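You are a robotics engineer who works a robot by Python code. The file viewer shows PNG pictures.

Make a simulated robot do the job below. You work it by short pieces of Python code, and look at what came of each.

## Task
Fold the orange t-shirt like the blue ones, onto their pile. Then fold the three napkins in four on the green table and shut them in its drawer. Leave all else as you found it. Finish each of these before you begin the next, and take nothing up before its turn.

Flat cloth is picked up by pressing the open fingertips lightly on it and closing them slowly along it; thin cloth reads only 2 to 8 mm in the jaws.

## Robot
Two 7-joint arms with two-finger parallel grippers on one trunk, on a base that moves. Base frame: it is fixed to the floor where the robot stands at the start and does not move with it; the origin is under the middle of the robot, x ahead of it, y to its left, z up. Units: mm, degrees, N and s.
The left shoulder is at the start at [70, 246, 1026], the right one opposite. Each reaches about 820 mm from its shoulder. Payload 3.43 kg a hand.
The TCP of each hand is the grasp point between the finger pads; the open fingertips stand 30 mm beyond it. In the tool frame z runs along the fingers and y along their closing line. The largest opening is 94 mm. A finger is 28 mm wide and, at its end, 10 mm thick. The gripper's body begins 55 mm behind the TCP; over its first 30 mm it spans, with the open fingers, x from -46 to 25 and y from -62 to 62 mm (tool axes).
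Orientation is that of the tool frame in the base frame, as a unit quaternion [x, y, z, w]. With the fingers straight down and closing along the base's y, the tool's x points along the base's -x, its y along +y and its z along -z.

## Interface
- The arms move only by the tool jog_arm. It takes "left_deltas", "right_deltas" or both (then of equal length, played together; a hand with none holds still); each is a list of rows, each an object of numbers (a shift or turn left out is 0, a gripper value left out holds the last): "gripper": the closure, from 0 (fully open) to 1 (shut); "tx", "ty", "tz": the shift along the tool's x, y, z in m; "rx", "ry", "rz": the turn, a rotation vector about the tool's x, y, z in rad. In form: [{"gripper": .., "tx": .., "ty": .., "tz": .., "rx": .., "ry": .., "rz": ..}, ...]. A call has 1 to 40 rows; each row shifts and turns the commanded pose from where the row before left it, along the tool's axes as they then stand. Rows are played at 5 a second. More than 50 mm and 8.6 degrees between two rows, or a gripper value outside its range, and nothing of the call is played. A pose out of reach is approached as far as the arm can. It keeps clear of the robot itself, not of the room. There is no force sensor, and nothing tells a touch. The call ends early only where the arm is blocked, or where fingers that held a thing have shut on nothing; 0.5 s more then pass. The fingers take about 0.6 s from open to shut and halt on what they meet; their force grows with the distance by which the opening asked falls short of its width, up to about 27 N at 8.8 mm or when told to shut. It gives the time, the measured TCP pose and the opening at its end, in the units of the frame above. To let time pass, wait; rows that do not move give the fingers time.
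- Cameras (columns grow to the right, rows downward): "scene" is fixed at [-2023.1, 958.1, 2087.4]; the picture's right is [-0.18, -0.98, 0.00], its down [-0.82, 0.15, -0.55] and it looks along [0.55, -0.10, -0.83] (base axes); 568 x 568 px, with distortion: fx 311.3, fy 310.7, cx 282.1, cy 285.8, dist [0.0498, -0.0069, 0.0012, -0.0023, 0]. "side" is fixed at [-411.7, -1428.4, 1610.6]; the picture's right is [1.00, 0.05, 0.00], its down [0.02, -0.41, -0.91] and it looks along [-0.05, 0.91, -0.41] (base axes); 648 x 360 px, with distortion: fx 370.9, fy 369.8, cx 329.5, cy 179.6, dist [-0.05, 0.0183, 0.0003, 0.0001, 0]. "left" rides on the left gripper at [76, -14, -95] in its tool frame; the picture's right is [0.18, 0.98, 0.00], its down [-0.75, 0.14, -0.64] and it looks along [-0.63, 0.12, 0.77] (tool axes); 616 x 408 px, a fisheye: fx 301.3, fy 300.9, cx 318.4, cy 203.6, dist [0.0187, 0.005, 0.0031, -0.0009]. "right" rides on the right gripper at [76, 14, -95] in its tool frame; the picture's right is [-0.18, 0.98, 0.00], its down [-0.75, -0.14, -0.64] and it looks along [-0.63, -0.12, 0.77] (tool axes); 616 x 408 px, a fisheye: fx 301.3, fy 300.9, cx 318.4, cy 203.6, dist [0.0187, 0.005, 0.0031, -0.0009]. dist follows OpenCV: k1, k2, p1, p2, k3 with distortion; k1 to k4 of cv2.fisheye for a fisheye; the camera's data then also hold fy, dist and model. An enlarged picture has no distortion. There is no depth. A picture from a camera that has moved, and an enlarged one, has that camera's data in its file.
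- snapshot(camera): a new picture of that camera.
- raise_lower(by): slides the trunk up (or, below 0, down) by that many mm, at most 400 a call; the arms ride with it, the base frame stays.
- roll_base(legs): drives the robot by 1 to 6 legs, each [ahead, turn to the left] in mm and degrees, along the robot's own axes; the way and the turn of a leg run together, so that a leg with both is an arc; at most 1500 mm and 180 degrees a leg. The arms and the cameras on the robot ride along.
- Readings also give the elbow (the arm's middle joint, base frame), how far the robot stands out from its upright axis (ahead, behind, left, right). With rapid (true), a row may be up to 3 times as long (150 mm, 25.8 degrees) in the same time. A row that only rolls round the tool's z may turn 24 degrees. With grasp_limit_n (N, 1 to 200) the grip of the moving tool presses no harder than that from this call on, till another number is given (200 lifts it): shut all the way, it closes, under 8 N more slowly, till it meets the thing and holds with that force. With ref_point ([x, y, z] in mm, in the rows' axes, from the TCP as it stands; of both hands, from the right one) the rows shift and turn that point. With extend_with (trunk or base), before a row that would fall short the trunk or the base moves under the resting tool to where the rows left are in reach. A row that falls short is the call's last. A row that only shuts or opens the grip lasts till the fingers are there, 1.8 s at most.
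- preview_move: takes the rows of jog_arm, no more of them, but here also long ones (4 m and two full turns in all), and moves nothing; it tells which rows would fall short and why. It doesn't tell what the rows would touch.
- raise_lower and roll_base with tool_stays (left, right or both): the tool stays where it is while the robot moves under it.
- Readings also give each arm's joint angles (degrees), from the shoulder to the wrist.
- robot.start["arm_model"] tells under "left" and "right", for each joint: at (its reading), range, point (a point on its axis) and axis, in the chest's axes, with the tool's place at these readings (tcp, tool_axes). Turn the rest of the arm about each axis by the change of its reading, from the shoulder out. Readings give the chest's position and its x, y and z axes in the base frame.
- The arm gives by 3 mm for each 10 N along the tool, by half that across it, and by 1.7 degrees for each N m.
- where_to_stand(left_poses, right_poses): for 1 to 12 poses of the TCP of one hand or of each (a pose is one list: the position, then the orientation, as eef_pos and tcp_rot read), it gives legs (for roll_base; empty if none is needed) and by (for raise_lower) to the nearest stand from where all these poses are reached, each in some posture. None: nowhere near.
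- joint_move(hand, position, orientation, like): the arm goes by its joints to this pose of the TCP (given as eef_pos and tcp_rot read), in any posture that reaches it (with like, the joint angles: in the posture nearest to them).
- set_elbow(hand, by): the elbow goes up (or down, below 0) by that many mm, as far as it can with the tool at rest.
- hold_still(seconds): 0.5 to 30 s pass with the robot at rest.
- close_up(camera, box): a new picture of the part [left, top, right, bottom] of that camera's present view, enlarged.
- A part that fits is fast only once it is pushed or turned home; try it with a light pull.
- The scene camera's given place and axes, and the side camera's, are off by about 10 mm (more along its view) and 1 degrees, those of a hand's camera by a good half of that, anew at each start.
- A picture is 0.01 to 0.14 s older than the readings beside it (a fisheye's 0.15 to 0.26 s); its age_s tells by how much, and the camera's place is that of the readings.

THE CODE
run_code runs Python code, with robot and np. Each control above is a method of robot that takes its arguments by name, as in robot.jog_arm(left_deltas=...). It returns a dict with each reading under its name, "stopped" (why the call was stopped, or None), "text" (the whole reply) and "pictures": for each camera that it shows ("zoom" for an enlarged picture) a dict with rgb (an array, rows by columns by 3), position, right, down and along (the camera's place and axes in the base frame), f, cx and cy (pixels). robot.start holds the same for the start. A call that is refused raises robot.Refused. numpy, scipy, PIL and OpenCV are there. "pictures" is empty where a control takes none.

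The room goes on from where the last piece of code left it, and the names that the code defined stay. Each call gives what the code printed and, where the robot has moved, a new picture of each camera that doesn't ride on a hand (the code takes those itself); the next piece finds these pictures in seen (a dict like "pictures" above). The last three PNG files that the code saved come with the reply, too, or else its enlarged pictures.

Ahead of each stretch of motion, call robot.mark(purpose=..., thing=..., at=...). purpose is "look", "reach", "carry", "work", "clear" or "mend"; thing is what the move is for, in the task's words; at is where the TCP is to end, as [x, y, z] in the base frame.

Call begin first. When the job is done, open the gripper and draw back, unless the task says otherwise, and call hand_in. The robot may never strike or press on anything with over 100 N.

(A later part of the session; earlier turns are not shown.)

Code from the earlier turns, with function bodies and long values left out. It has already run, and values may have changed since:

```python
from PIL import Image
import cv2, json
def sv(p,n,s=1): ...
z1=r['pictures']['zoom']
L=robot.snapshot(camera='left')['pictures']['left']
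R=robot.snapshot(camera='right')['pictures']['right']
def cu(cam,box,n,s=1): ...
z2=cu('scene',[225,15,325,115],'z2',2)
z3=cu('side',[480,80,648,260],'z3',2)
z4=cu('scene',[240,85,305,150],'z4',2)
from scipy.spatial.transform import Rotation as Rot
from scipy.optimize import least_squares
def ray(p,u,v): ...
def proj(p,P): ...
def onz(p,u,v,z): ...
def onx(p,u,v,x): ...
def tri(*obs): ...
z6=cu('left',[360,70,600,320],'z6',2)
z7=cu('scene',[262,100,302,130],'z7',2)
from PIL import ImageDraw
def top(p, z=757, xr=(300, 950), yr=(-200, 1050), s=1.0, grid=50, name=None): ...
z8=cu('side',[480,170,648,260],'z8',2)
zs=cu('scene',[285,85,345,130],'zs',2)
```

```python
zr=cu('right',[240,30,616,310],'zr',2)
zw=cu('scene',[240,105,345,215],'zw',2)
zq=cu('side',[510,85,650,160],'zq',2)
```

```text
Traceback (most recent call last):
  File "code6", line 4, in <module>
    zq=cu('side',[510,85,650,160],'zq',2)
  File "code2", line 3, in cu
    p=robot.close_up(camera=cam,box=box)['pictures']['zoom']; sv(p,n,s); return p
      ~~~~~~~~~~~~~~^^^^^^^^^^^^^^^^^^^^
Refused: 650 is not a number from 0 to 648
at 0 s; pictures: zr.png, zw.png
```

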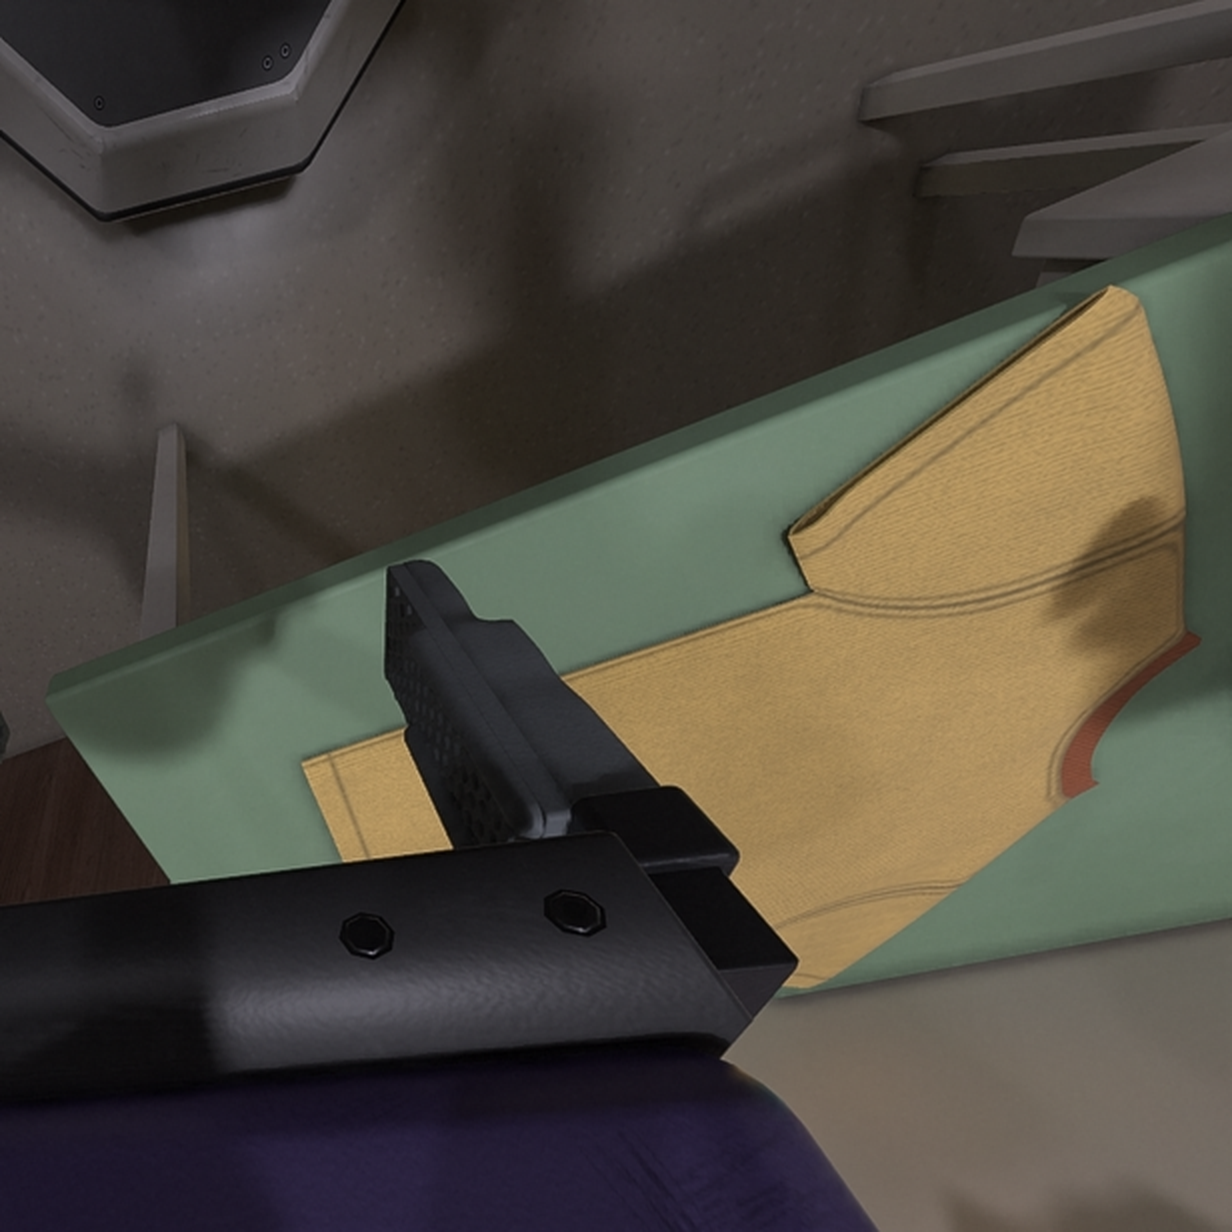

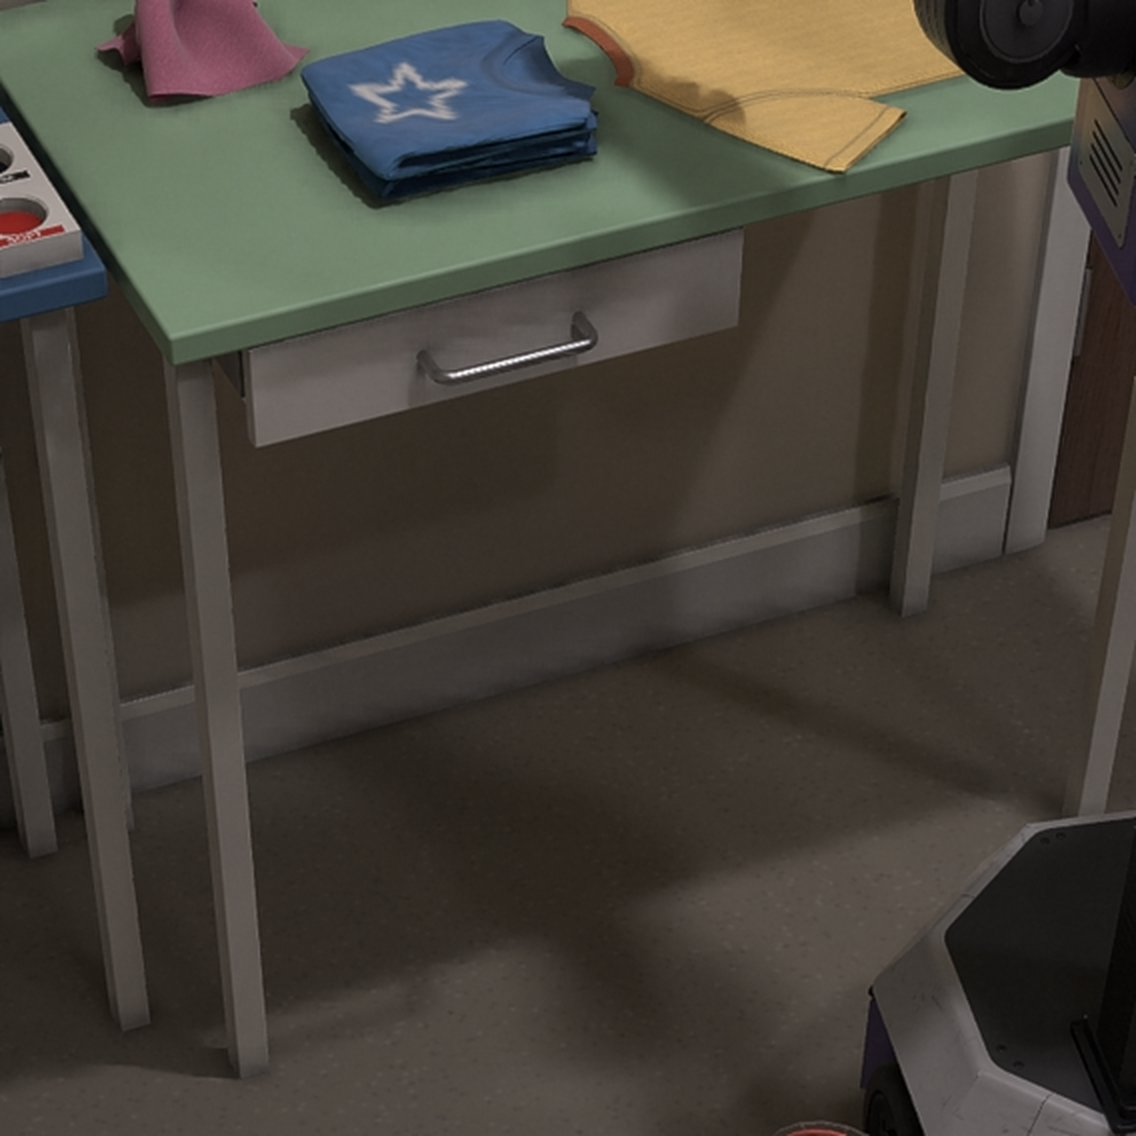

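```python
zd=cu('side',[490,180,648,250],'zd',2)
zl=cu('left',[0,0,360,280],'zl',2)
zq=cu('side',[510,85,648,160],'zq',2)
```

```text
at 0 s; pictures: zd.png, zl.png, zq.png
```

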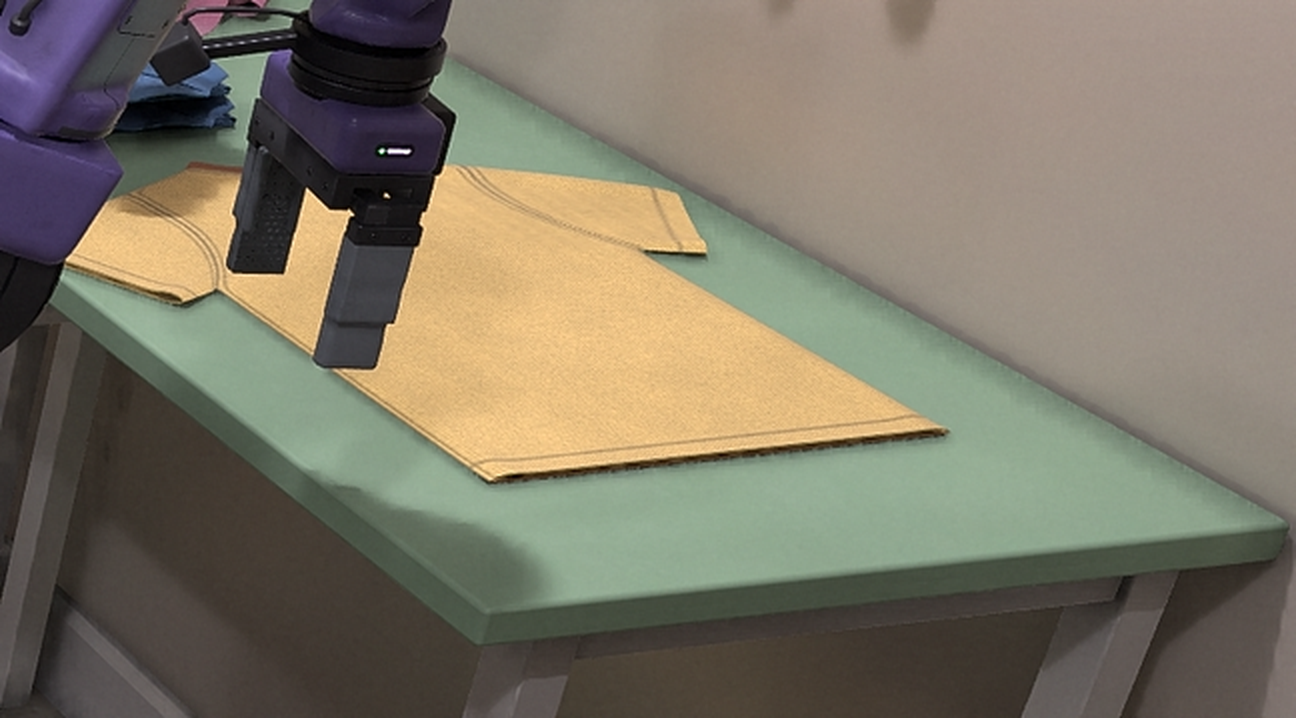

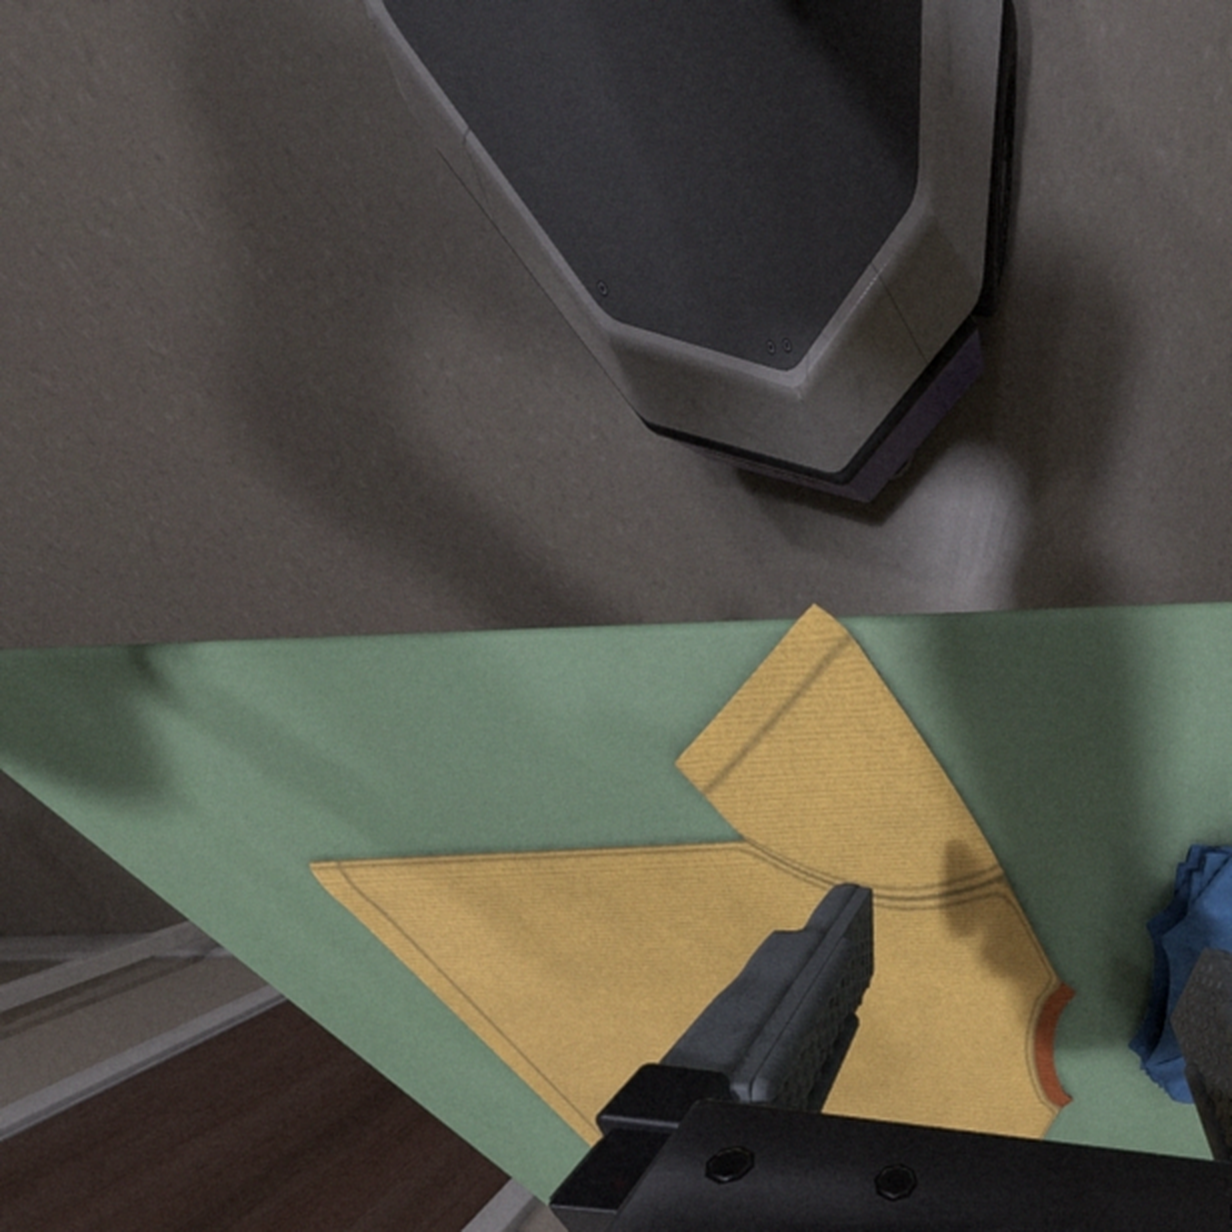

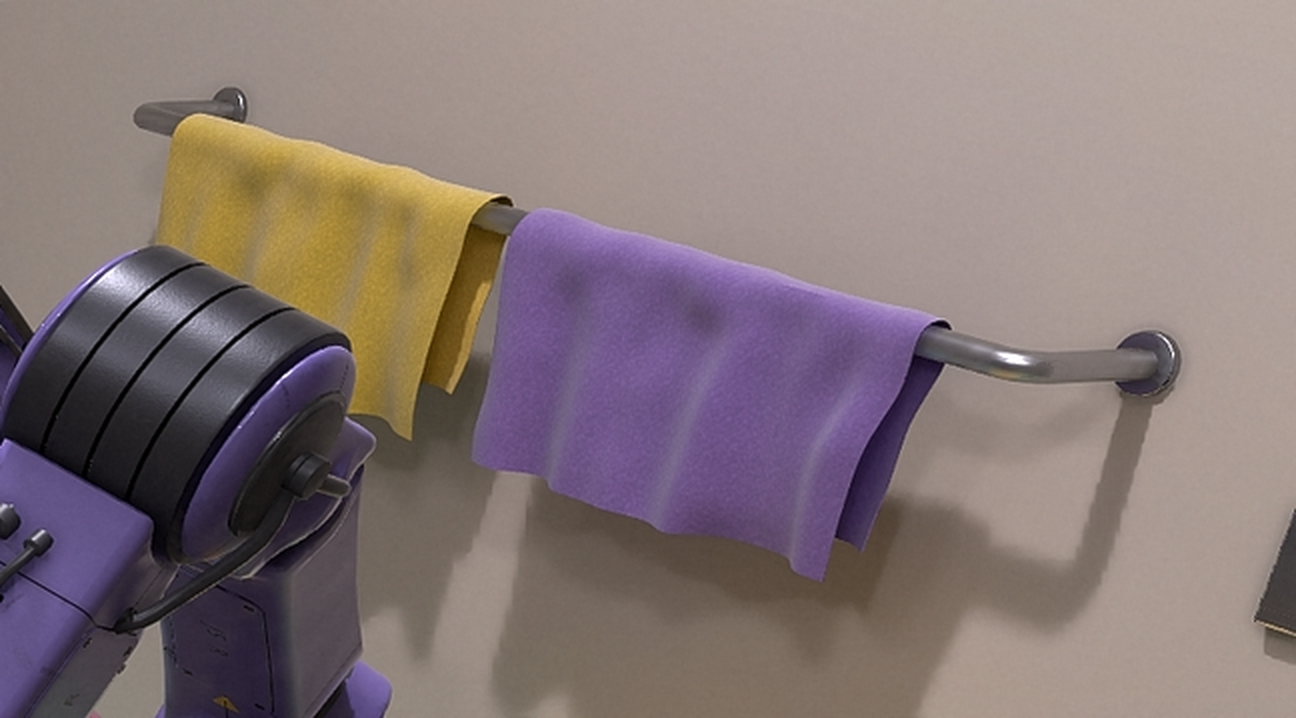

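```python
def h2(U,V,s=2): return ((U+.5)/s-.5,(V+.5)/s-.5)
CAL={c:np.zeros(6) for c in ['scene','side','left','right']}
# correction: rotation vector and shift in the camera's own nominal axes (for a hand: in its tool frame)
def corr(p,cam,c=None,Rt=None):
    c=CAL[cam] if c is None else c
    q=dict(p)
    Rt=p.get('Rt',np.eye(3))
    dR=Rt@Rot.from_rotvec(c[:3]).as_matrix()@Rt.T
    for k in('right','down','along'): q[k]=dR@np.array(p[k])
    q['position']=np.array(p['position'])+Rt@c[3:]
    return q
R0=Rot.from_quat([0,1,0,0]).as_matrix()
for p in (L,R,zl,zr,z6): p['Rt']=R0
OBS=[] # (cam,pic,name,U,V)
def ob(cam,p,d,s=2):
    for n,(U,V) in d.items(): OBS.append((cam,p,n,*h2(U,V,s)))
ob('left',zl,dict(A=(310,864),C=(743,841),E=(676,765),F=(814,603),I=(1076,992),J=(1072,1102),S=(1003,868)))
ob('right',zr,dict(A=(302,762),C=(810,592),E=(789,535),F=(1112,286),I=(1200,641),J=(1099,783),S=(1186,518),T1=(48,698),S2=(958,886)))
ob('scene',zs,dict(C=(692,697),E=(758,721),F=(646,829),I=(226,673),J=(131,566),S=(388,737),S2=(135,458),D=(378,378),G=(374,323),H=(162,317),lf1=(266,490),lf2=(523,465)))
ob('side',zd,dict(A=(490,479),B=(948,430),C=(218,290),E=(184,302),D=(645,250),G=(706,252),H=(677,191),T1=(486,614),T2=(1288,524),S2=(464,166),rf1=(345,366),rf2=(256,272)))
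ob('scene',z2,dict(W1=(1007,117),W2=(66,284),P1=(962,405),P2=(630,476),Y1=(573,493),P3=(986,150),Y3=(570,218)))
ob('side',zq,dict(W1=(1148,364),W2=(230,105),P1=(822,582),P2=(473,460),Y1=(411,440),P3=(940,321),Y3=(502,196)))
ob('scene',zw,dict(T3=(172,337)))
ob('scene',z2,dict(T4=(101,1023)))
ob('scene',z4,dict(K1=(219,515),K2=(483,435)))
ob('left',z6,dict(K1=(831,823)))
FIX={'lf1':[413.9-12,361.2+52,887.3],'lf2':[413.9-12,361.2-52,887.3],'rf1':[355.4,-44.7-56,882.1],'rf2':[355.4,-44.7+48,882.1]}
flat=list('ABCDEFGHIJ')+['S','S2']; tab=['T1','T2','T3','T4']
def bundle(OBS,FIX,flat,tab,verbose=True,extra=None):
    names=sorted({o[2] for o in OBS}); init={}
    for n in names:
        oo=[(o[1],o[3],o[4]) for o in OBS if o[2]==n]
        if n in FIX: init[n]=np.array(FIX[n],float)
        elif n in flat or n in tab or len(oo)<2: init[n]=onz(*oo[0],757)
        else: init[n]=tri(*oo)[0]
    cams=list(CAL)
    x0=np.concatenate([np.zeros(24),[755.]]+[init[n] for n in names])
    def res(x,show=False):
        r=[];c={k:x[6*i:6*i+6] for i,k in enumerate(cams)};zt=x[24];P={n:x[25+3*i:28+3*i] for i,n in enumerate(names)}
        for k in cams:
            f=1 if k in('scene','side') else .55
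            r+=list(c[k][:3]/np.radians(.7*f))+list(c[k][3:]/(8*f))
        for cam,p,n,u,v in OBS:
            q=corr(p,cam,c[cam]); e=proj(q,P[n])-[u,v]
            mm=np.linalg.norm(P[n]-q['position'])/p['f']
            sg=max(1.0,1.0/mm)
            r+=list(e/sg)
            if show and np.abs(e/sg).max()>2: print(cam,n,e,e*mm)
        for n in names:
            if n in FIX: r+=list((P[n]-FIX[n])/2)
            if n in flat: r.append((P[n][2]-zt-3)/1.5)
            if n in tab: r.append((P[n][2]-zt+1)/1)
            r+=list((P[n]-init[n])/300)
        if extra: r+=list(extra(P,zt))
        return np.array(r)
    s=least_squares(res,x0,loss='soft_l1',x_scale='jac'); x=s.x; res(x,True)
    for i,k in enumerate(cams): CAL[k]=x[6*i:6*i+6].copy()
    cov=np.linalg.pinv(s.jac.T@s.jac)
    if verbose:
        for k in cams: print(k,np.degrees(CAL[k][:3]).round(2).tolist(),CAL[k][3:])
        print('table z',x[24],'+-',cov[24,24]**.5)
    return {n:x[25+3*i:28+3*i] for i,n in enumerate(names)},x[24]
P,ZT=bundle(OBS,FIX,flat,tab)
for n in P: print(n,P[n])
for a,b in(('T1','T3'),('T2','T4'),('W1','W2'),('T1','T2'),('A','B'),('A','C'),('B','D')):
    d=P[b]-P[a]; print(a,b,np.linalg.norm(d).round(1),np.degrees(np.arctan2(d[1],d[0])).round(2))
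```

```text
left S [0.1 2.4] [0.1 2.7]
scene [0.85, -0.55, 0.15] [2.8 0.9 4.5]
side [0.14, -0.3, -0.35] [0.6 0.4 2.2]
left [0.24, 0.09, -0.2] [-2.3 -0.1  0.1]
right [-0.07, -0.29, 0.04] [-2.  -1.8 -2.8]
table z 758.533714744905 +- 1.6677535693138612
A [503.2  -7.9 762.3]
B [795.1  63.1 761.5]
C [448.  216.1 760.5]
D [746.4 285.9 760.1]
E [417.6 194.  762.8]
F [347.9 261.1 761.8]
G [782.  280.  764.3]
H [814.3 371.8 762.5]
I [507.5 405.3 760.8]
J [603.  427.7 761.3]
K1 [547.3 762.9 768.5]
K2 [566.9 635.7 781.6]
P1 [ 784.3  254.  1070.1]
P2 [ 734.9  493.8 1064.2]
P3 [ 793.7  243.9 1209.6]
S [439.6 349.  761.7]
S2 [693.  408.1 761.4]
T1 [ 441.6 -130.8  756.9]
T2 [922.1 -22.5 757.5]
T3 [237.6 787.9 757.5]
T4 [717.5 896.4 757.5]
W1 [ 874.   209.9 1199.5]
W2 [ 729.2  854.3 1201.5]
Y1 [ 720.4  535.2 1063.5]
Y3 [ 732.6  530.2 1210.8]
lf1 [401.8 413.6 886.9]
lf2 [401.2 308.6 886.2]
rf1 [ 355.3 -100.4  882.6]
rf2 [355.2   3.4 882.1]
T1 T3 941.1 102.52
T2 T4 941.3 102.55
W1 W2 660.5 102.66
T1 T2 492.6 12.71
A B 300.5 13.67
A C 230.7 103.83
B D 228.0 102.35
at 0 s; pictures: none, as the robot has not moved
```

```python
TH=np.radians(12.6); RT=Rot.from_rotvec([0,0,TH]).as_matrix()
def B(p): return np.asarray(p,float)@RT.T   # table axes (w ahead,u left,z) -> base
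def T(p): return np.asarray(p,float)@RT
for n in P: print(n,T(P[n]))
def top(p,z=761,wr=(340,940),ur=(-260,760),s=1.4,grid=50,name=None,pts=None):
    xs=np.arange(wr[1],wr[0],-1/s); ys=np.arange(ur[1],ur[0],-1/s)
    X,Y=np.meshgrid(xs,ys,indexing='ij'); Q=B(np.stack([X,Y,np.full_like(X,z)],-1))
    uv=proj(p,Q).astype(np.float32)
    im=cv2.remap(p['rgb'],uv[...,0],uv[...,1],cv2.INTER_CUBIC)
    im[((Q-np.array(p['position']))@np.array(p['along']))<0]=0
    im=Image.fromarray(im).convert('RGBA'); ov=Image.new('RGBA',im.size,(0,0,0,0)); d=ImageDraw.Draw(ov)
    if grid:
        for x in range(int(np.ceil(wr[0]/grid))*grid,int(wr[1])+1,grid):
            v=(wr[1]-x)*s; d.line([(0,v),(im.width,v)],fill=(255,255,255,70)); d.text((2,v),str(x),fill=(255,255,0,255),font_size=14)
        for y in range(int(np.ceil(ur[0]/grid))*grid,int(ur[1])+1,grid):
            u=(ur[1]-y)*s; d.line([(u,0),(u,im.height)],fill=(255,255,255,70)); d.text((u+2,2),str(y),fill=(255,255,0,255),font_size=14)
    for q in (pts or []):
        u,v=(ur[1]-q[1])*s,(wr[1]-q[0])*s; d.ellipse([u-4,v-4,u+4,v+4],outline=(255,0,0,255),width=2)
    im=Image.alpha_composite(im,ov).convert('RGB')
    if name: im.save(name+'.png')
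    return im
cz4,cz6,cz7=corr(z4,'scene'),corr(z6,'left'),corr(z7,'scene')
for n,a,b in [('star top',(418,611),(590,516)),('star near',(590,470),(560,610)),('star far',(475,724),(420,460)),('star low near',(774,514),(338,620)),('star low far',(680,681),(270,524)),('collar near',(120,477),(938,526)),('fold near',(958,303),(365,772))]:
    q,e=tri((cz6,*h2(*a)),(cz7,*h2(*b))); print(n,T(q),e)
top(corr(z1,'scene'),name='tS')
top(cz7,z=803,wr=(440,720),ur=(280,580),s=3,grid=20,name='tP')
top(cz6,z=803,wr=(440,720),ur=(280,580),s=3,grid=20,name='tP2')
```

```text
A [ 489.3 -117.4  762.3]
B [ 789.8 -111.8  761.5]
C [484.4 113.2 760.5]
D [790.8 116.2 760.1]
E [449.9  98.3 762.8]
F [396.5 178.9 761.8]
G [824.2 102.7 764.3]
H [875.8 185.2 762.5]
I [583.7 284.8 760.8]
J [681.8 285.8 761.3]
K1 [700.6 625.1 768.5]
K2 [692.  496.7 781.6]
P1 [ 820.8   76.8 1070.1]
P2 [ 824.9  321.5 1064.2]
P3 [ 827.8   64.9 1209.6]
S [505.2 244.7 761.7]
S2 [765.3 247.1 761.4]
T1 [ 402.4 -224.   756.9]
T2 [ 895.  -223.1  757.5]
T3 [403.8 717.1 757.5]
T4 [895.8 718.3 757.5]
W1 [ 898.7   14.2 1199.5]
W2 [ 898.   674.7 1201.5]
Y1 [ 819.8  365.2 1063.5]
Y3 [ 830.6  357.6 1210.8]
lf1 [482.4 316.  886.9]
lf2 [458.9 213.6 886.2]
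rf1 [ 324.9 -175.5  882.6]
rf2 [347.4 -74.1 882.1]
star top [572.6 413.6 795.1] [0.6, 0.6]
star near [528.8 441.1 796. ] [0.7, 0.7]
star far [617.5 446.  795.9] [0.1, 0.1]
star low near [546.2 498.5 795.1] [1.9, 1.9]
star low far [599.7 498.4 797.8] [0.1, 0.1]
collar near [530.1 325.4 792.5] [0.5, 0.5]
fold near [492.4 514.7 786. ] [1.3, 1.3]
at 0 s; pictures: tS.png, tP.png, tP2.png
```

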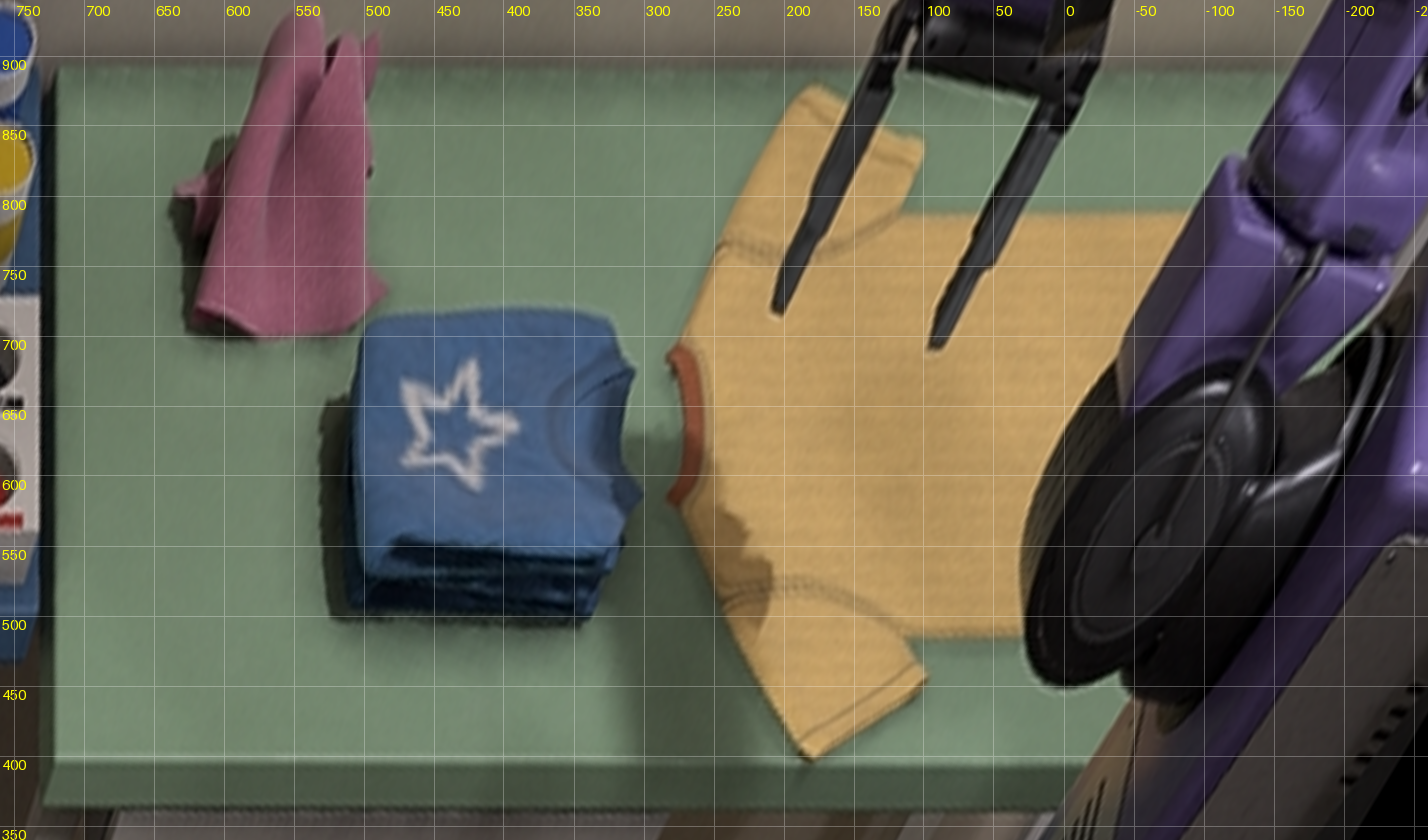

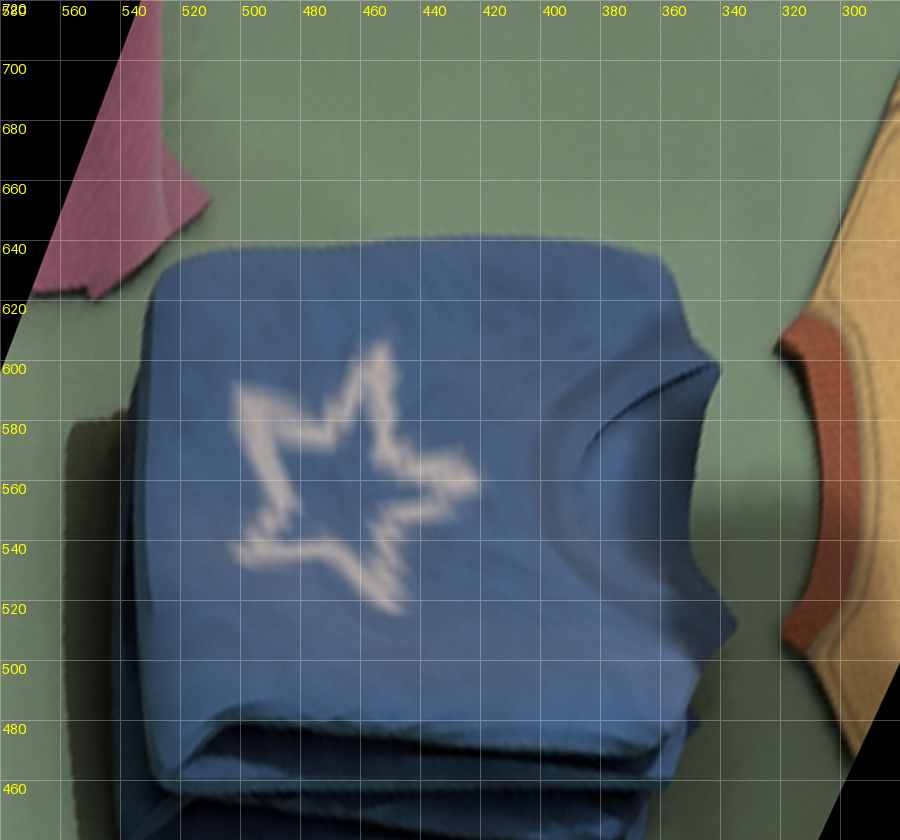

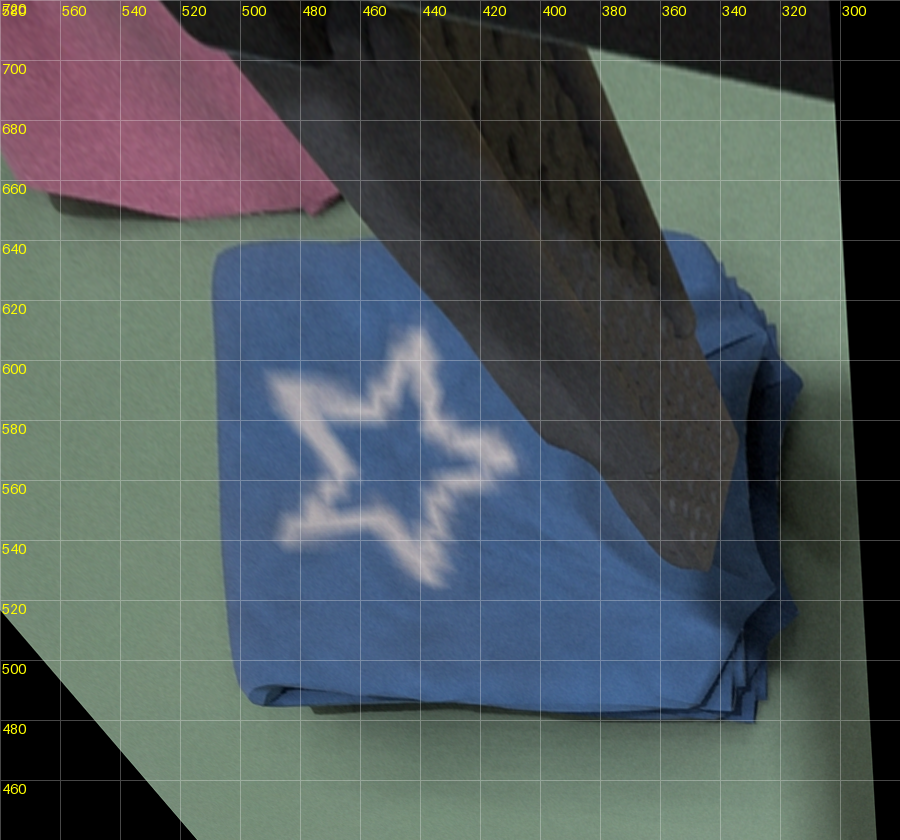

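```python
def ony(p,u,v,y):
    o,d=ray(p,u,v); return o+d*(y-o[1])/d[1]
def onw(p,u,v,w):
    o,d=ray(p,u,v); o=T(o);d=T(d); return o+d*(w-o[0])/d[0]
c3=corr(z3,'side')
for q in [(570,580),(405,580),(425,362)]: print('chest',ony(c3,*h2(*q),-170))
for q in [(358,560),(275,560)]: print('col',ony(c3,*h2(*q),-70))
cw=corr(zw,'scene')
for n,q in dict(tl=(245,349),bl=(256,445),br=(738,325),tr=(744,230),h1=(426,360),h2=(579,320)).items(): print(n,onw(cw,*h2(*q),408))
AM=robot.start['arm_model']
def fk(h,q):
    m=AM[h]; Rm=np.eye(3); t=np.zeros(3); pts=[];axs=[]
    for i in range(7):
        p=np.array(m['point'][i]); a=np.array(m['axis'][i]); a=a/np.linalg.norm(a)
        pts.append(Rm@p+t); axs.append(Rm@a)
        Ri=Rot.from_rotvec(a*np.radians(q[i]-m['at'][i])).as_matrix()
        t=t+Rm@(p-Ri@p); Rm=Rm@Ri
    return Rm@np.array(m['tcp'])+t, Rm@np.array(m['tool_axes']).T, np.array(pts), np.array(axs)
def ik(h,pos,Rm,q0,it=60):
    q=np.array(q0,float); lo,hi=np.array(AM[h]['range']).T
    for k in range(it):
        p,Rc,pts,axs=fk(h,q)
        e=np.concatenate([pos-p,200*Rot.from_matrix(Rm@Rc.T).as_rotvec()])
        if np.linalg.norm(e)<.2: break
        J=np.concatenate([np.cross(axs,p-pts),200*axs],1).T
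        W=np.ones(7)
        for _ in range(3):
            dq=np.degrees((J*W).T@np.linalg.solve((J*W)@(J*W).T+25*np.eye(6),e))*W
            bad=((q+dq>hi-1)&(dq>0))|((q+dq<lo+1)&(dq<0))
            if not (bad&(W>0)).any(): break
            W[bad]=0
        dq*=min(1,10/max(1e-9,np.abs(dq).max())); q=np.clip(q+dq,lo,hi)
    return q,np.linalg.norm(e)
def ori(yaw=0,lw=0,lu=0):
    # hand in table axes: yaw about z from the start pose (closing along u), then wrist leaned towards +w by lw and +u by lu
    return Rot.from_rotvec(np.radians([-lu,lw,0])).as_matrix()@Rot.from_rotvec([0,0,np.radians(yaw)]).as_matrix()@R0
def simpath(h,way,base=(125,0,0),zc=1026,q0=None):
    q=np.array(AM[h]['at'] if q0 is None else q0); Rb=Rot.from_rotvec([0,0,np.radians(base[2])]).as_matrix(); o=np.array([base[0],base[1],zc])
    p0,Rc,_,_=fk(h,q)
    for p,Rm in way:
        p1=Rb.T@(np.array(p,float)-o); R1=Rb.T@Rm; rv=Rot.from_matrix(R1@Rc.T).as_rotvec(); worst=0
        for s in np.linspace(0,1,11)[1:]:
            q,e=ik(h,p0+(p1-p0)*s,Rot.from_rotvec(rv*s).as_matrix()@Rc,q); worst=max(worst,e)
        p0,Rc=p1,R1; pts=fk(h,q)[2]
        print(h,p,'err',round(worst,1),q.round(0),'elbow',(Rb@pts[3]+o).round(0),'wrist',(Rb@pts[5]+o).round(0))
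    return q
for y in(90,-90):
    print('yaw',y)
    simpath('left',[((435,150,788),ori(y)),((385,150,800),ori(y)),((590,150,800),ori(y,35)),((771,150,788),ori(y)),((550,150,800),ori(y,-35))])
    simpath('right',[((505,-100,788),ori(y)),((455,-100,800),ori(y)),((530,-100,800),ori(y,35)),((703,-100,788),ori(y)),((610,-100,800),ori(y,-35))])
```

```text
chest [ 126.4 -170.   872.3]
chest [ -35.7 -170.   867. ]
chest [ -46.6 -170.  1103.1]
col [-58.8 -70.  831. ]
col [-147.3  -70.   828.2]
tl [408.  660.8 732.2]
bl [408.  657.8 655.1]
br [408.  255.7 652.3]
tr [408.  255.2 728. ]
h1 [408.  518.1 688.3]
h2 [408.  391.9 689.4]
yaw 90
left (435, 150, 788) err 0.1 [166. -22.  19. 142.  49. -27.  81.] elbow [ 284.  129. 1277.] wrist [435. 150. 978.]
left (385, 150, 800) err 30.7 [159.   2.  27. 143. -17. -32. 147.] elbow [ 325.  243. 1287.] wrist [422. 131. 985.]
left (590, 150, 800) err 9.7 [121.   8.  25.  80.  13. -98. 143.] elbow [ 456.  272. 1152.] wrist [699. 150. 956.]
left (771, 150, 788) err 0.0 [111.   1.  23.  53.  -4. -74. 130.] elbow [ 475.  241. 1107.] wrist [771. 150. 978.]
left (550, 150, 800) err 0.1 [159. -20.  18. 140.   8.  21.  99.] elbow [ 316.  138. 1267.] wrist [441. 150. 956.]
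right (505, -100, 788) err 0.0 [134.  21.  40. 124. -51. -54.  -2.] elbow [ 411. -333. 1201.] wrist [ 505. -100.  978.]
right (455, -100, 800) err 0.1 [140.  21.  40. 134. -52. -51.   5.] elbow [ 391. -334. 1222.] wrist [ 455. -100.  990.]
right (530, -100, 800) err 0.0 [116.  19.  45.  93.  -5. -95. -17.] elbow [ 456. -321. 1131.] wrist [ 639. -100.  956.]
right (703, -100, 788) err 0.0 [113.  13.  45.  75. -33. -73. -26.] elbow [ 467. -291. 1121.] wrist [ 703. -100.  978.]
right (610, -100, 800) err 0.1 [ 142.    3.   28.  124. -107.  -37.   45.] elbow [ 395. -248. 1238.] wrist [ 501. -100.  956.]
yaw -90
left (435, 150, 788) err 0.0 [163. -12.  20. 142.  21. -21. -77.] elbow [ 305.  176. 1286.] wrist [435. 150. 978.]
left (385, 150, 800) err 30.7 [159.   2.  27. 143. -18. -32. -33.] elbow [ 325.  243. 1287.] wrist [422. 131. 985.]
left (590, 150, 800) err 9.8 [121.   8.  25.  80.  13. -98. -37.] elbow [ 456.  272. 1152.] wrist [699. 150. 956.]
left (771, 150, 788) err 0.0 [111.   1.  23.  53.  -4. -74. -50.] elbow [ 475.  241. 1107.] wrist [771. 150. 978.]
left (550, 150, 800) err 0.1 [159. -20.  18. 140.   8.  21. -81.] elbow [ 316.  138. 1267.] wrist [441. 150. 956.]
right (505, -100, 788) err 0.0 [155. -16.  21. 124.  19. -31. 114.] elbow [ 337. -155. 1263.] wrist [ 505. -100.  978.]
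right (455, -100, 800) err 0.1 [163. -15.  27. 134.  20. -28. 116.] elbow [ 301. -159. 1283.] wrist [ 455. -100.  990.]
right (530, -100, 800) err 0.0 [133. -10.  15.  93.  31. -86. 130.] elbow [ 423. -189. 1197.] wrist [ 639. -100.  956.]
right (703, -100, 788) err 0.0 [127. -15.   7.  75.  19. -59. 120.] elbow [ 436. -169. 1170.] wrist [ 703. -100.  978.]
right (610, -100, 800) err 11.0 [153. -22.  19. 124.  39.  13.  73.] elbow [ 341. -130. 1249.] wrist [ 501. -100.  956.]
at 0 s; pictures: none, as the robot has not moved
```

```python
from scipy.interpolate import PchipInterpolator
ST=dict(robot.start); CMD={}
def meas(h,r=None):
    r=r or ST
    return T(r[h+'_eef_pos']), RT.T@Rot.from_quat(r[h+'_tcp_rot']).as_matrix()
def sync(hs=('left','right')):
    for h in hs: CMD[h]=meas(h)
GR={'left':0.,'right':0.}
def upd(r,show=True):
    ST.update({k:v for k,v in r.items() if k!='pictures'})
    if show:
        x,y,hd=ST['robot x, y, heading']
        print('t',ST['time'],'stopped',r.get('stopped'),'base',T([x,y,0])[:2],round(hd-12.6,1),'chest z',ST['chest position'][2])
        for h in('left','right'):
            p,Rm=meas(h); e=(p-CMD[h][0]) if h in CMD else 0
            a=np.degrees(np.linalg.norm(Rot.from_matrix(Rm@CMD[h][1].T).as_rotvec())) if h in CMD else 0
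            print(' ',h,p,'err',e,round(a,1),'w',ST[h+'_gripper_width'],'q',np.round(ST[h+'_joint angles']).astype(int).tolist(),'elb',T(ST[h+'_elbow']).round(0))
def G(w): return float(np.clip(1-w/94.,0,1))
def rows_from(h,poses):
    p,Rm=CMD[h]; rows=[]
    for q,Rn,g in poses:
        t=Rm.T@(np.asarray(q,float)-p)/1000; rv=Rot.from_matrix(Rm.T@Rn).as_rotvec()
        row=dict(tx=t[0],ty=t[1],tz=t[2],rx=rv[0],ry=rv[1],rz=rv[2]); row={k:float(v) for k,v in row.items()}
        if g is not None: row['gripper']=float(g)
        rows.append(row); p,Rm=np.asarray(q,float),Rn
    return rows
def spline(h,way,start=None,ease=True):
    # way: (n rows, position, rotation or None, closure or None); smooth through the points
    p0,Ra=start[:2] if start else CMD[h]; g0=start[2] if start else GR[h]
    ts=[0];ps=[p0];Rs=[Ra];gs=[g0]
    for n,p,Rm,g in way:
        ts.append(ts[-1]+n); ps.append(np.array(ps[-1] if p is None else p,float)); Rs.append(Rs[-1] if Rm is None else Rm); gs.append(gs[-1] if g is None else g)
    ts=np.array(ts,float); tt=np.arange(1,int(ts[-1])+1).astype(float)
    from scipy.interpolate import CubicHermiteSpline
    def itp(v):
        v=np.array(v,float); f=PchipInterpolator(ts,v,axis=0); d=f(ts,1)
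        if ease: d[0]*=.4; d[-1]*=.25
        return CubicHermiteSpline(ts,v,d,axis=0)(tt)
    Pp=itp(ps); Gg=np.interp(tt,ts,gs); out=[]
    for t,p,g in zip(tt,Pp,Gg):
        i=min(np.searchsorted(ts,t)-1,len(ts)-2); s=(t-ts[i])/(ts[i+1]-ts[i])
        out.append((p,Rot.from_rotvec(Rot.from_matrix(Rs[i+1]@Rs[i].T).as_rotvec()*s).as_matrix()@Rs[i],g))
    return out
def play(left=None,right=None,preview=False,show=True,**kw):
    d={k:v for k,v in(('left',left),('right',right)) if v}
    n=max(len(v) for v in d.values())
    d={k:v+[v[-1]]*(n-len(v)) for k,v in d.items()}
    args={k+'_deltas':rows_from(k,v) for k,v in d.items()}
    for k,rows in args.items():
        mt=max(np.linalg.norm([r['tx'],r['ty'],r['tz']]) for r in rows)*1000; mr=np.degrees(max(np.linalg.norm([r['rx'],r['ry'],r['rz']]) for r in rows))
        if preview: print(k,n,'rows, max',round(mt,1),round(mr,1))
    if preview:
        r=robot.preview_move(**args); print(r['text'][:900]); return r
    r=robot.jog_arm(**args,**kw)
    for k,v in d.items():
        CMD[k]=(np.array(v[-1][0],float),v[-1][1])
        if v[-1][2] is not None: GR[k]=v[-1][2]
    upd(r,show)
    if r.get('stopped'): print('STOPPED',r['text'])
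    return r
def snap(h,name=None,s=2,box=None):
    r=robot.snapshot(camera=h) if box is None else robot.close_up(camera=h,box=box)
    p=r['pictures'][h if box is None else 'zoom']
    if h in('left','right'): p['Rt']=Rot.from_quat(ST[h+'_tcp_rot']).as_matrix()
    p['cam']=h
    if name: sv(p,name,s)
    return p
def C(p): return corr(p,p['cam'])
def mark(pu,th,at): robot.mark(purpose=pu,thing=th,at=[float(x) for x in B(at)])
def roll(legs,**kw):
    r=robot.roll_base(legs=legs,**kw); upd(r,False); sync(); upd(r); return r
mark('reach','orange t-shirt',(514,350,917))
r=roll([[100,12.8]])
print(r['text'])
L1=snap('left','L'); R1=snap('right','R')
```

```text
t 1.9 stopped None base [ 99.  -12.1] 0.2 chest z 1026.2
  left [509.8 352.1 917.6] err [0. 0. 0.] 0.0 w 94.1 q [166, -4, -22, 119, 27, -58, -12] elb [ 266.  226. 1300.]
  right [453.2 -54.4 912.5] err [0. 0. 0.] 0.0 w 94.1 q [162, 6, 41, 122, -5, -58, 68] elb [ 278. -265. 1296.]
time: 1.9
left_eef_pos: [420.7, 454.8, 917.6]
left_tcp_rot: [-0.112, 0.994, 0.0, 0.0]
left_gripper_width: 94.1
left_joint angles: [165.6, -4.0, -21.9, 118.6, 27.3, -58.5, -12.4]
left_elbow: [210.0, 279.0, 1300.0]
right_eef_pos: [454.1, 45.8, 912.5]
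right_tcp_rot: [-0.112, 0.994, 0.0, 0.0]
right_gripper_width: 94.1
right_joint angles: [162.4, 5.5, 40.9, 121.8, -4.8, -58.4, 67.7]
right_elbow: [329.0, -198.0, 1296.0]
trunk travel left (down, up): [-606.0, 234.0]
robot x, y, heading: [99.3, 9.8, 12.8]
stands out: [470.0, 270.0, 420.0, 330.0]
chest position: [97.4, 10.4, 1026.2]
chest axes: [[0.975, 0.2223, 0.0006], [-0.2223, 0.975, 0.0002], [-0.0005, -0.0004, 1.0]]
at 2 s; pictures: scene, side, L.png, R.png
```

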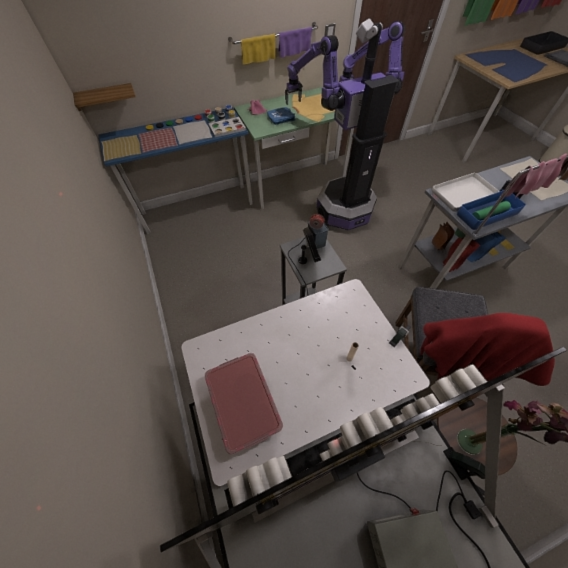

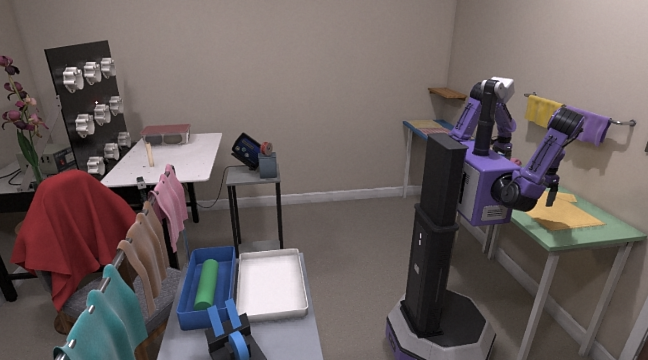

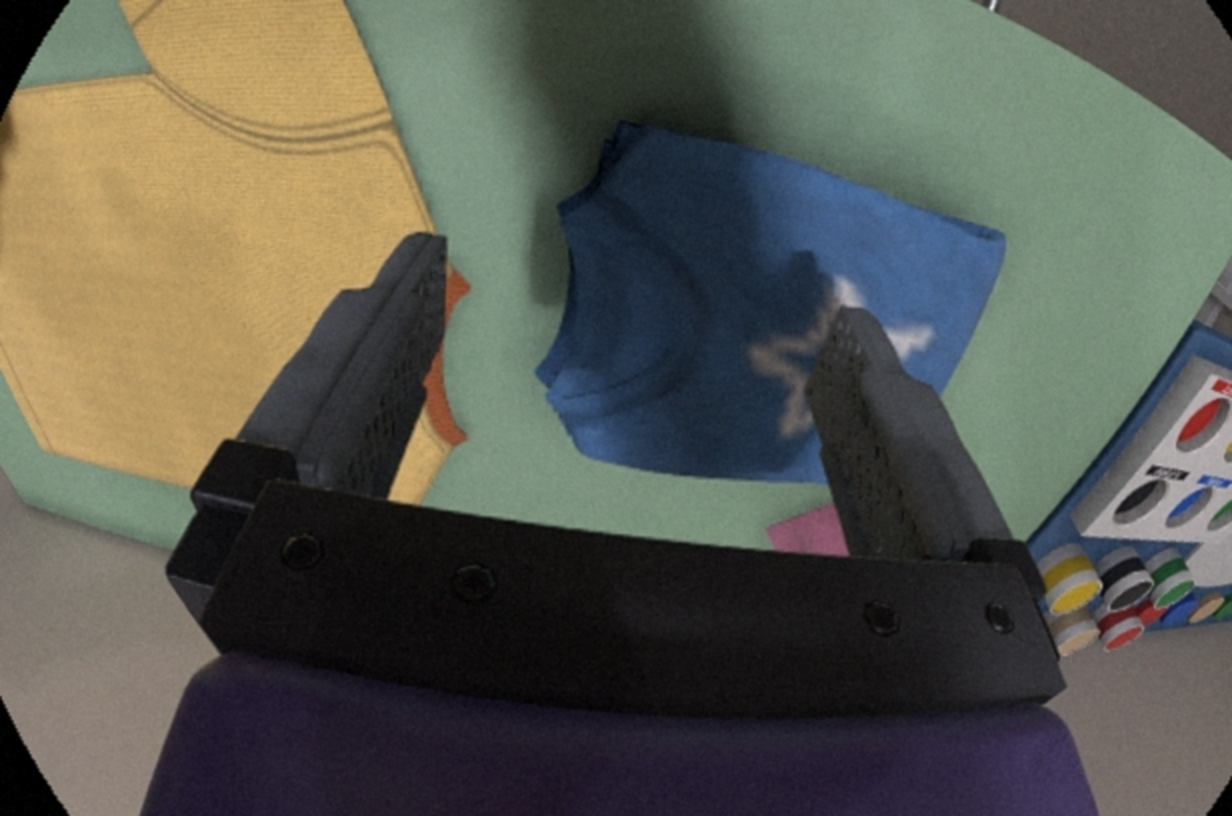

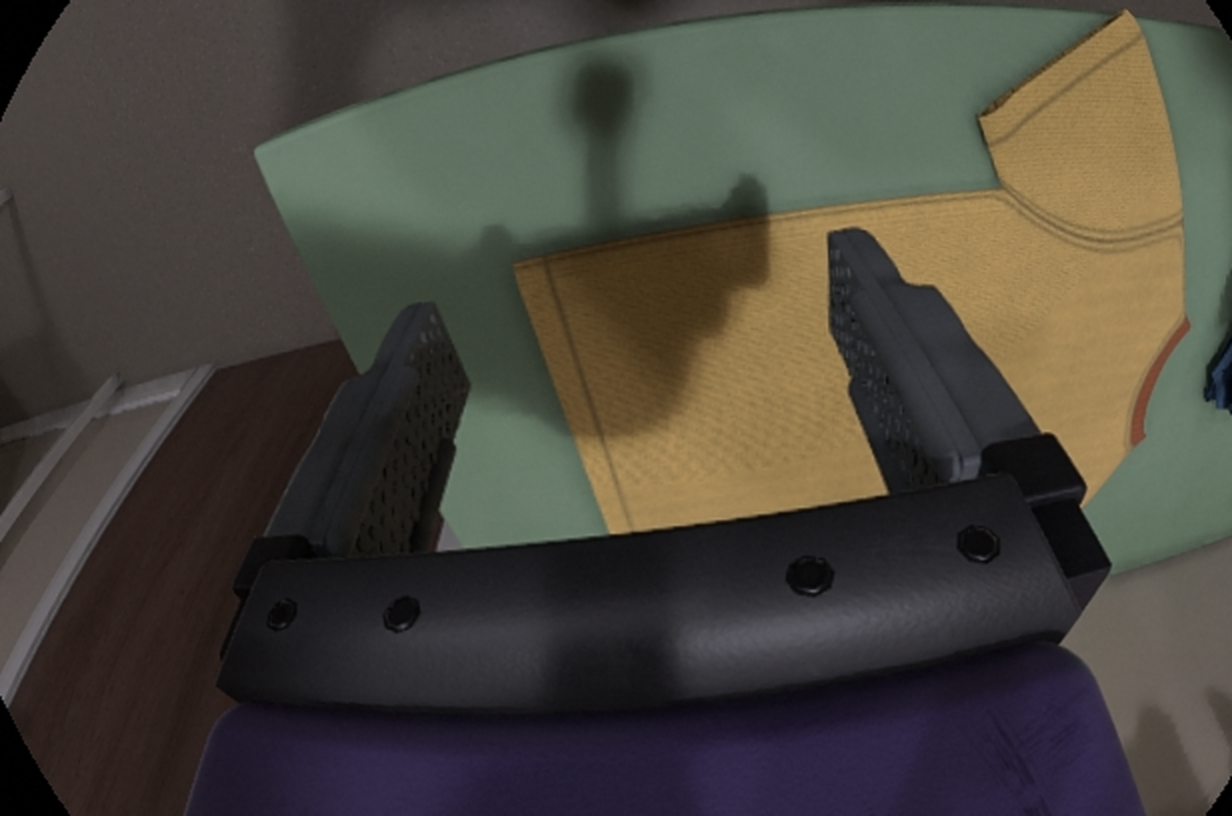

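```python
ob('left',L1,dict(C=(153,73),I=(471,287),J=(467,439),S=(391,118),B=(46,450)))
ob('right',R1,dict(A=(514,265),C=(1001,188),E=(979,117),F=(1127,10),I=(1190,324),J=(1145,438),T1=(256,151),S=(1183,213)))
OL,OR=ori(-90),ori(90)
l=spline('left',[(7,(460,215,880),ori(-52),G(60)),(6,(437,150,822),OL,G(44))])
r_=spline('right',[(7,(490,-85,875),ori(52),G(60)),(6,(511,-98,822),OR,G(42))])
play(l,r_,preview=True)
mark('reach','orange t-shirt',(437,150,822))
play(l,r_)
L2=snap('left','L'); R2=snap('right','R')
```

```text
left_deltas 13 rows, max 25.6 7.5
right_deltas 13 rows, max 12.1 7.4
left hand would fall short: row 5, 6, 7 (row 5: the arm would meet the robot's body; short by 23.0 mm and 7.0 degrees; another posture of the arm reaches the last pose; with extend_with the robot looks for a place from which the rows are in reach)
t 3.4 stopped None base [ 99.  -12.1] 0.3 chest z 1026.0
  left [482.2 274.1 899.5] err [ 45.2 124.1  77.5] 59.7 w 70.1 q [170, -19, -14, 129, 44, -57, -46] elb [ 246.  147. 1292.]
  right [480.  -76.1 888.2] err [-31.   21.9  66.2] 52.8 w 69.8 q [150, 16, 43, 121, -24, -62, 42] elb [ 331. -316. 1260.]
at 3 s; pictures: scene, side, L.png, R.png
```

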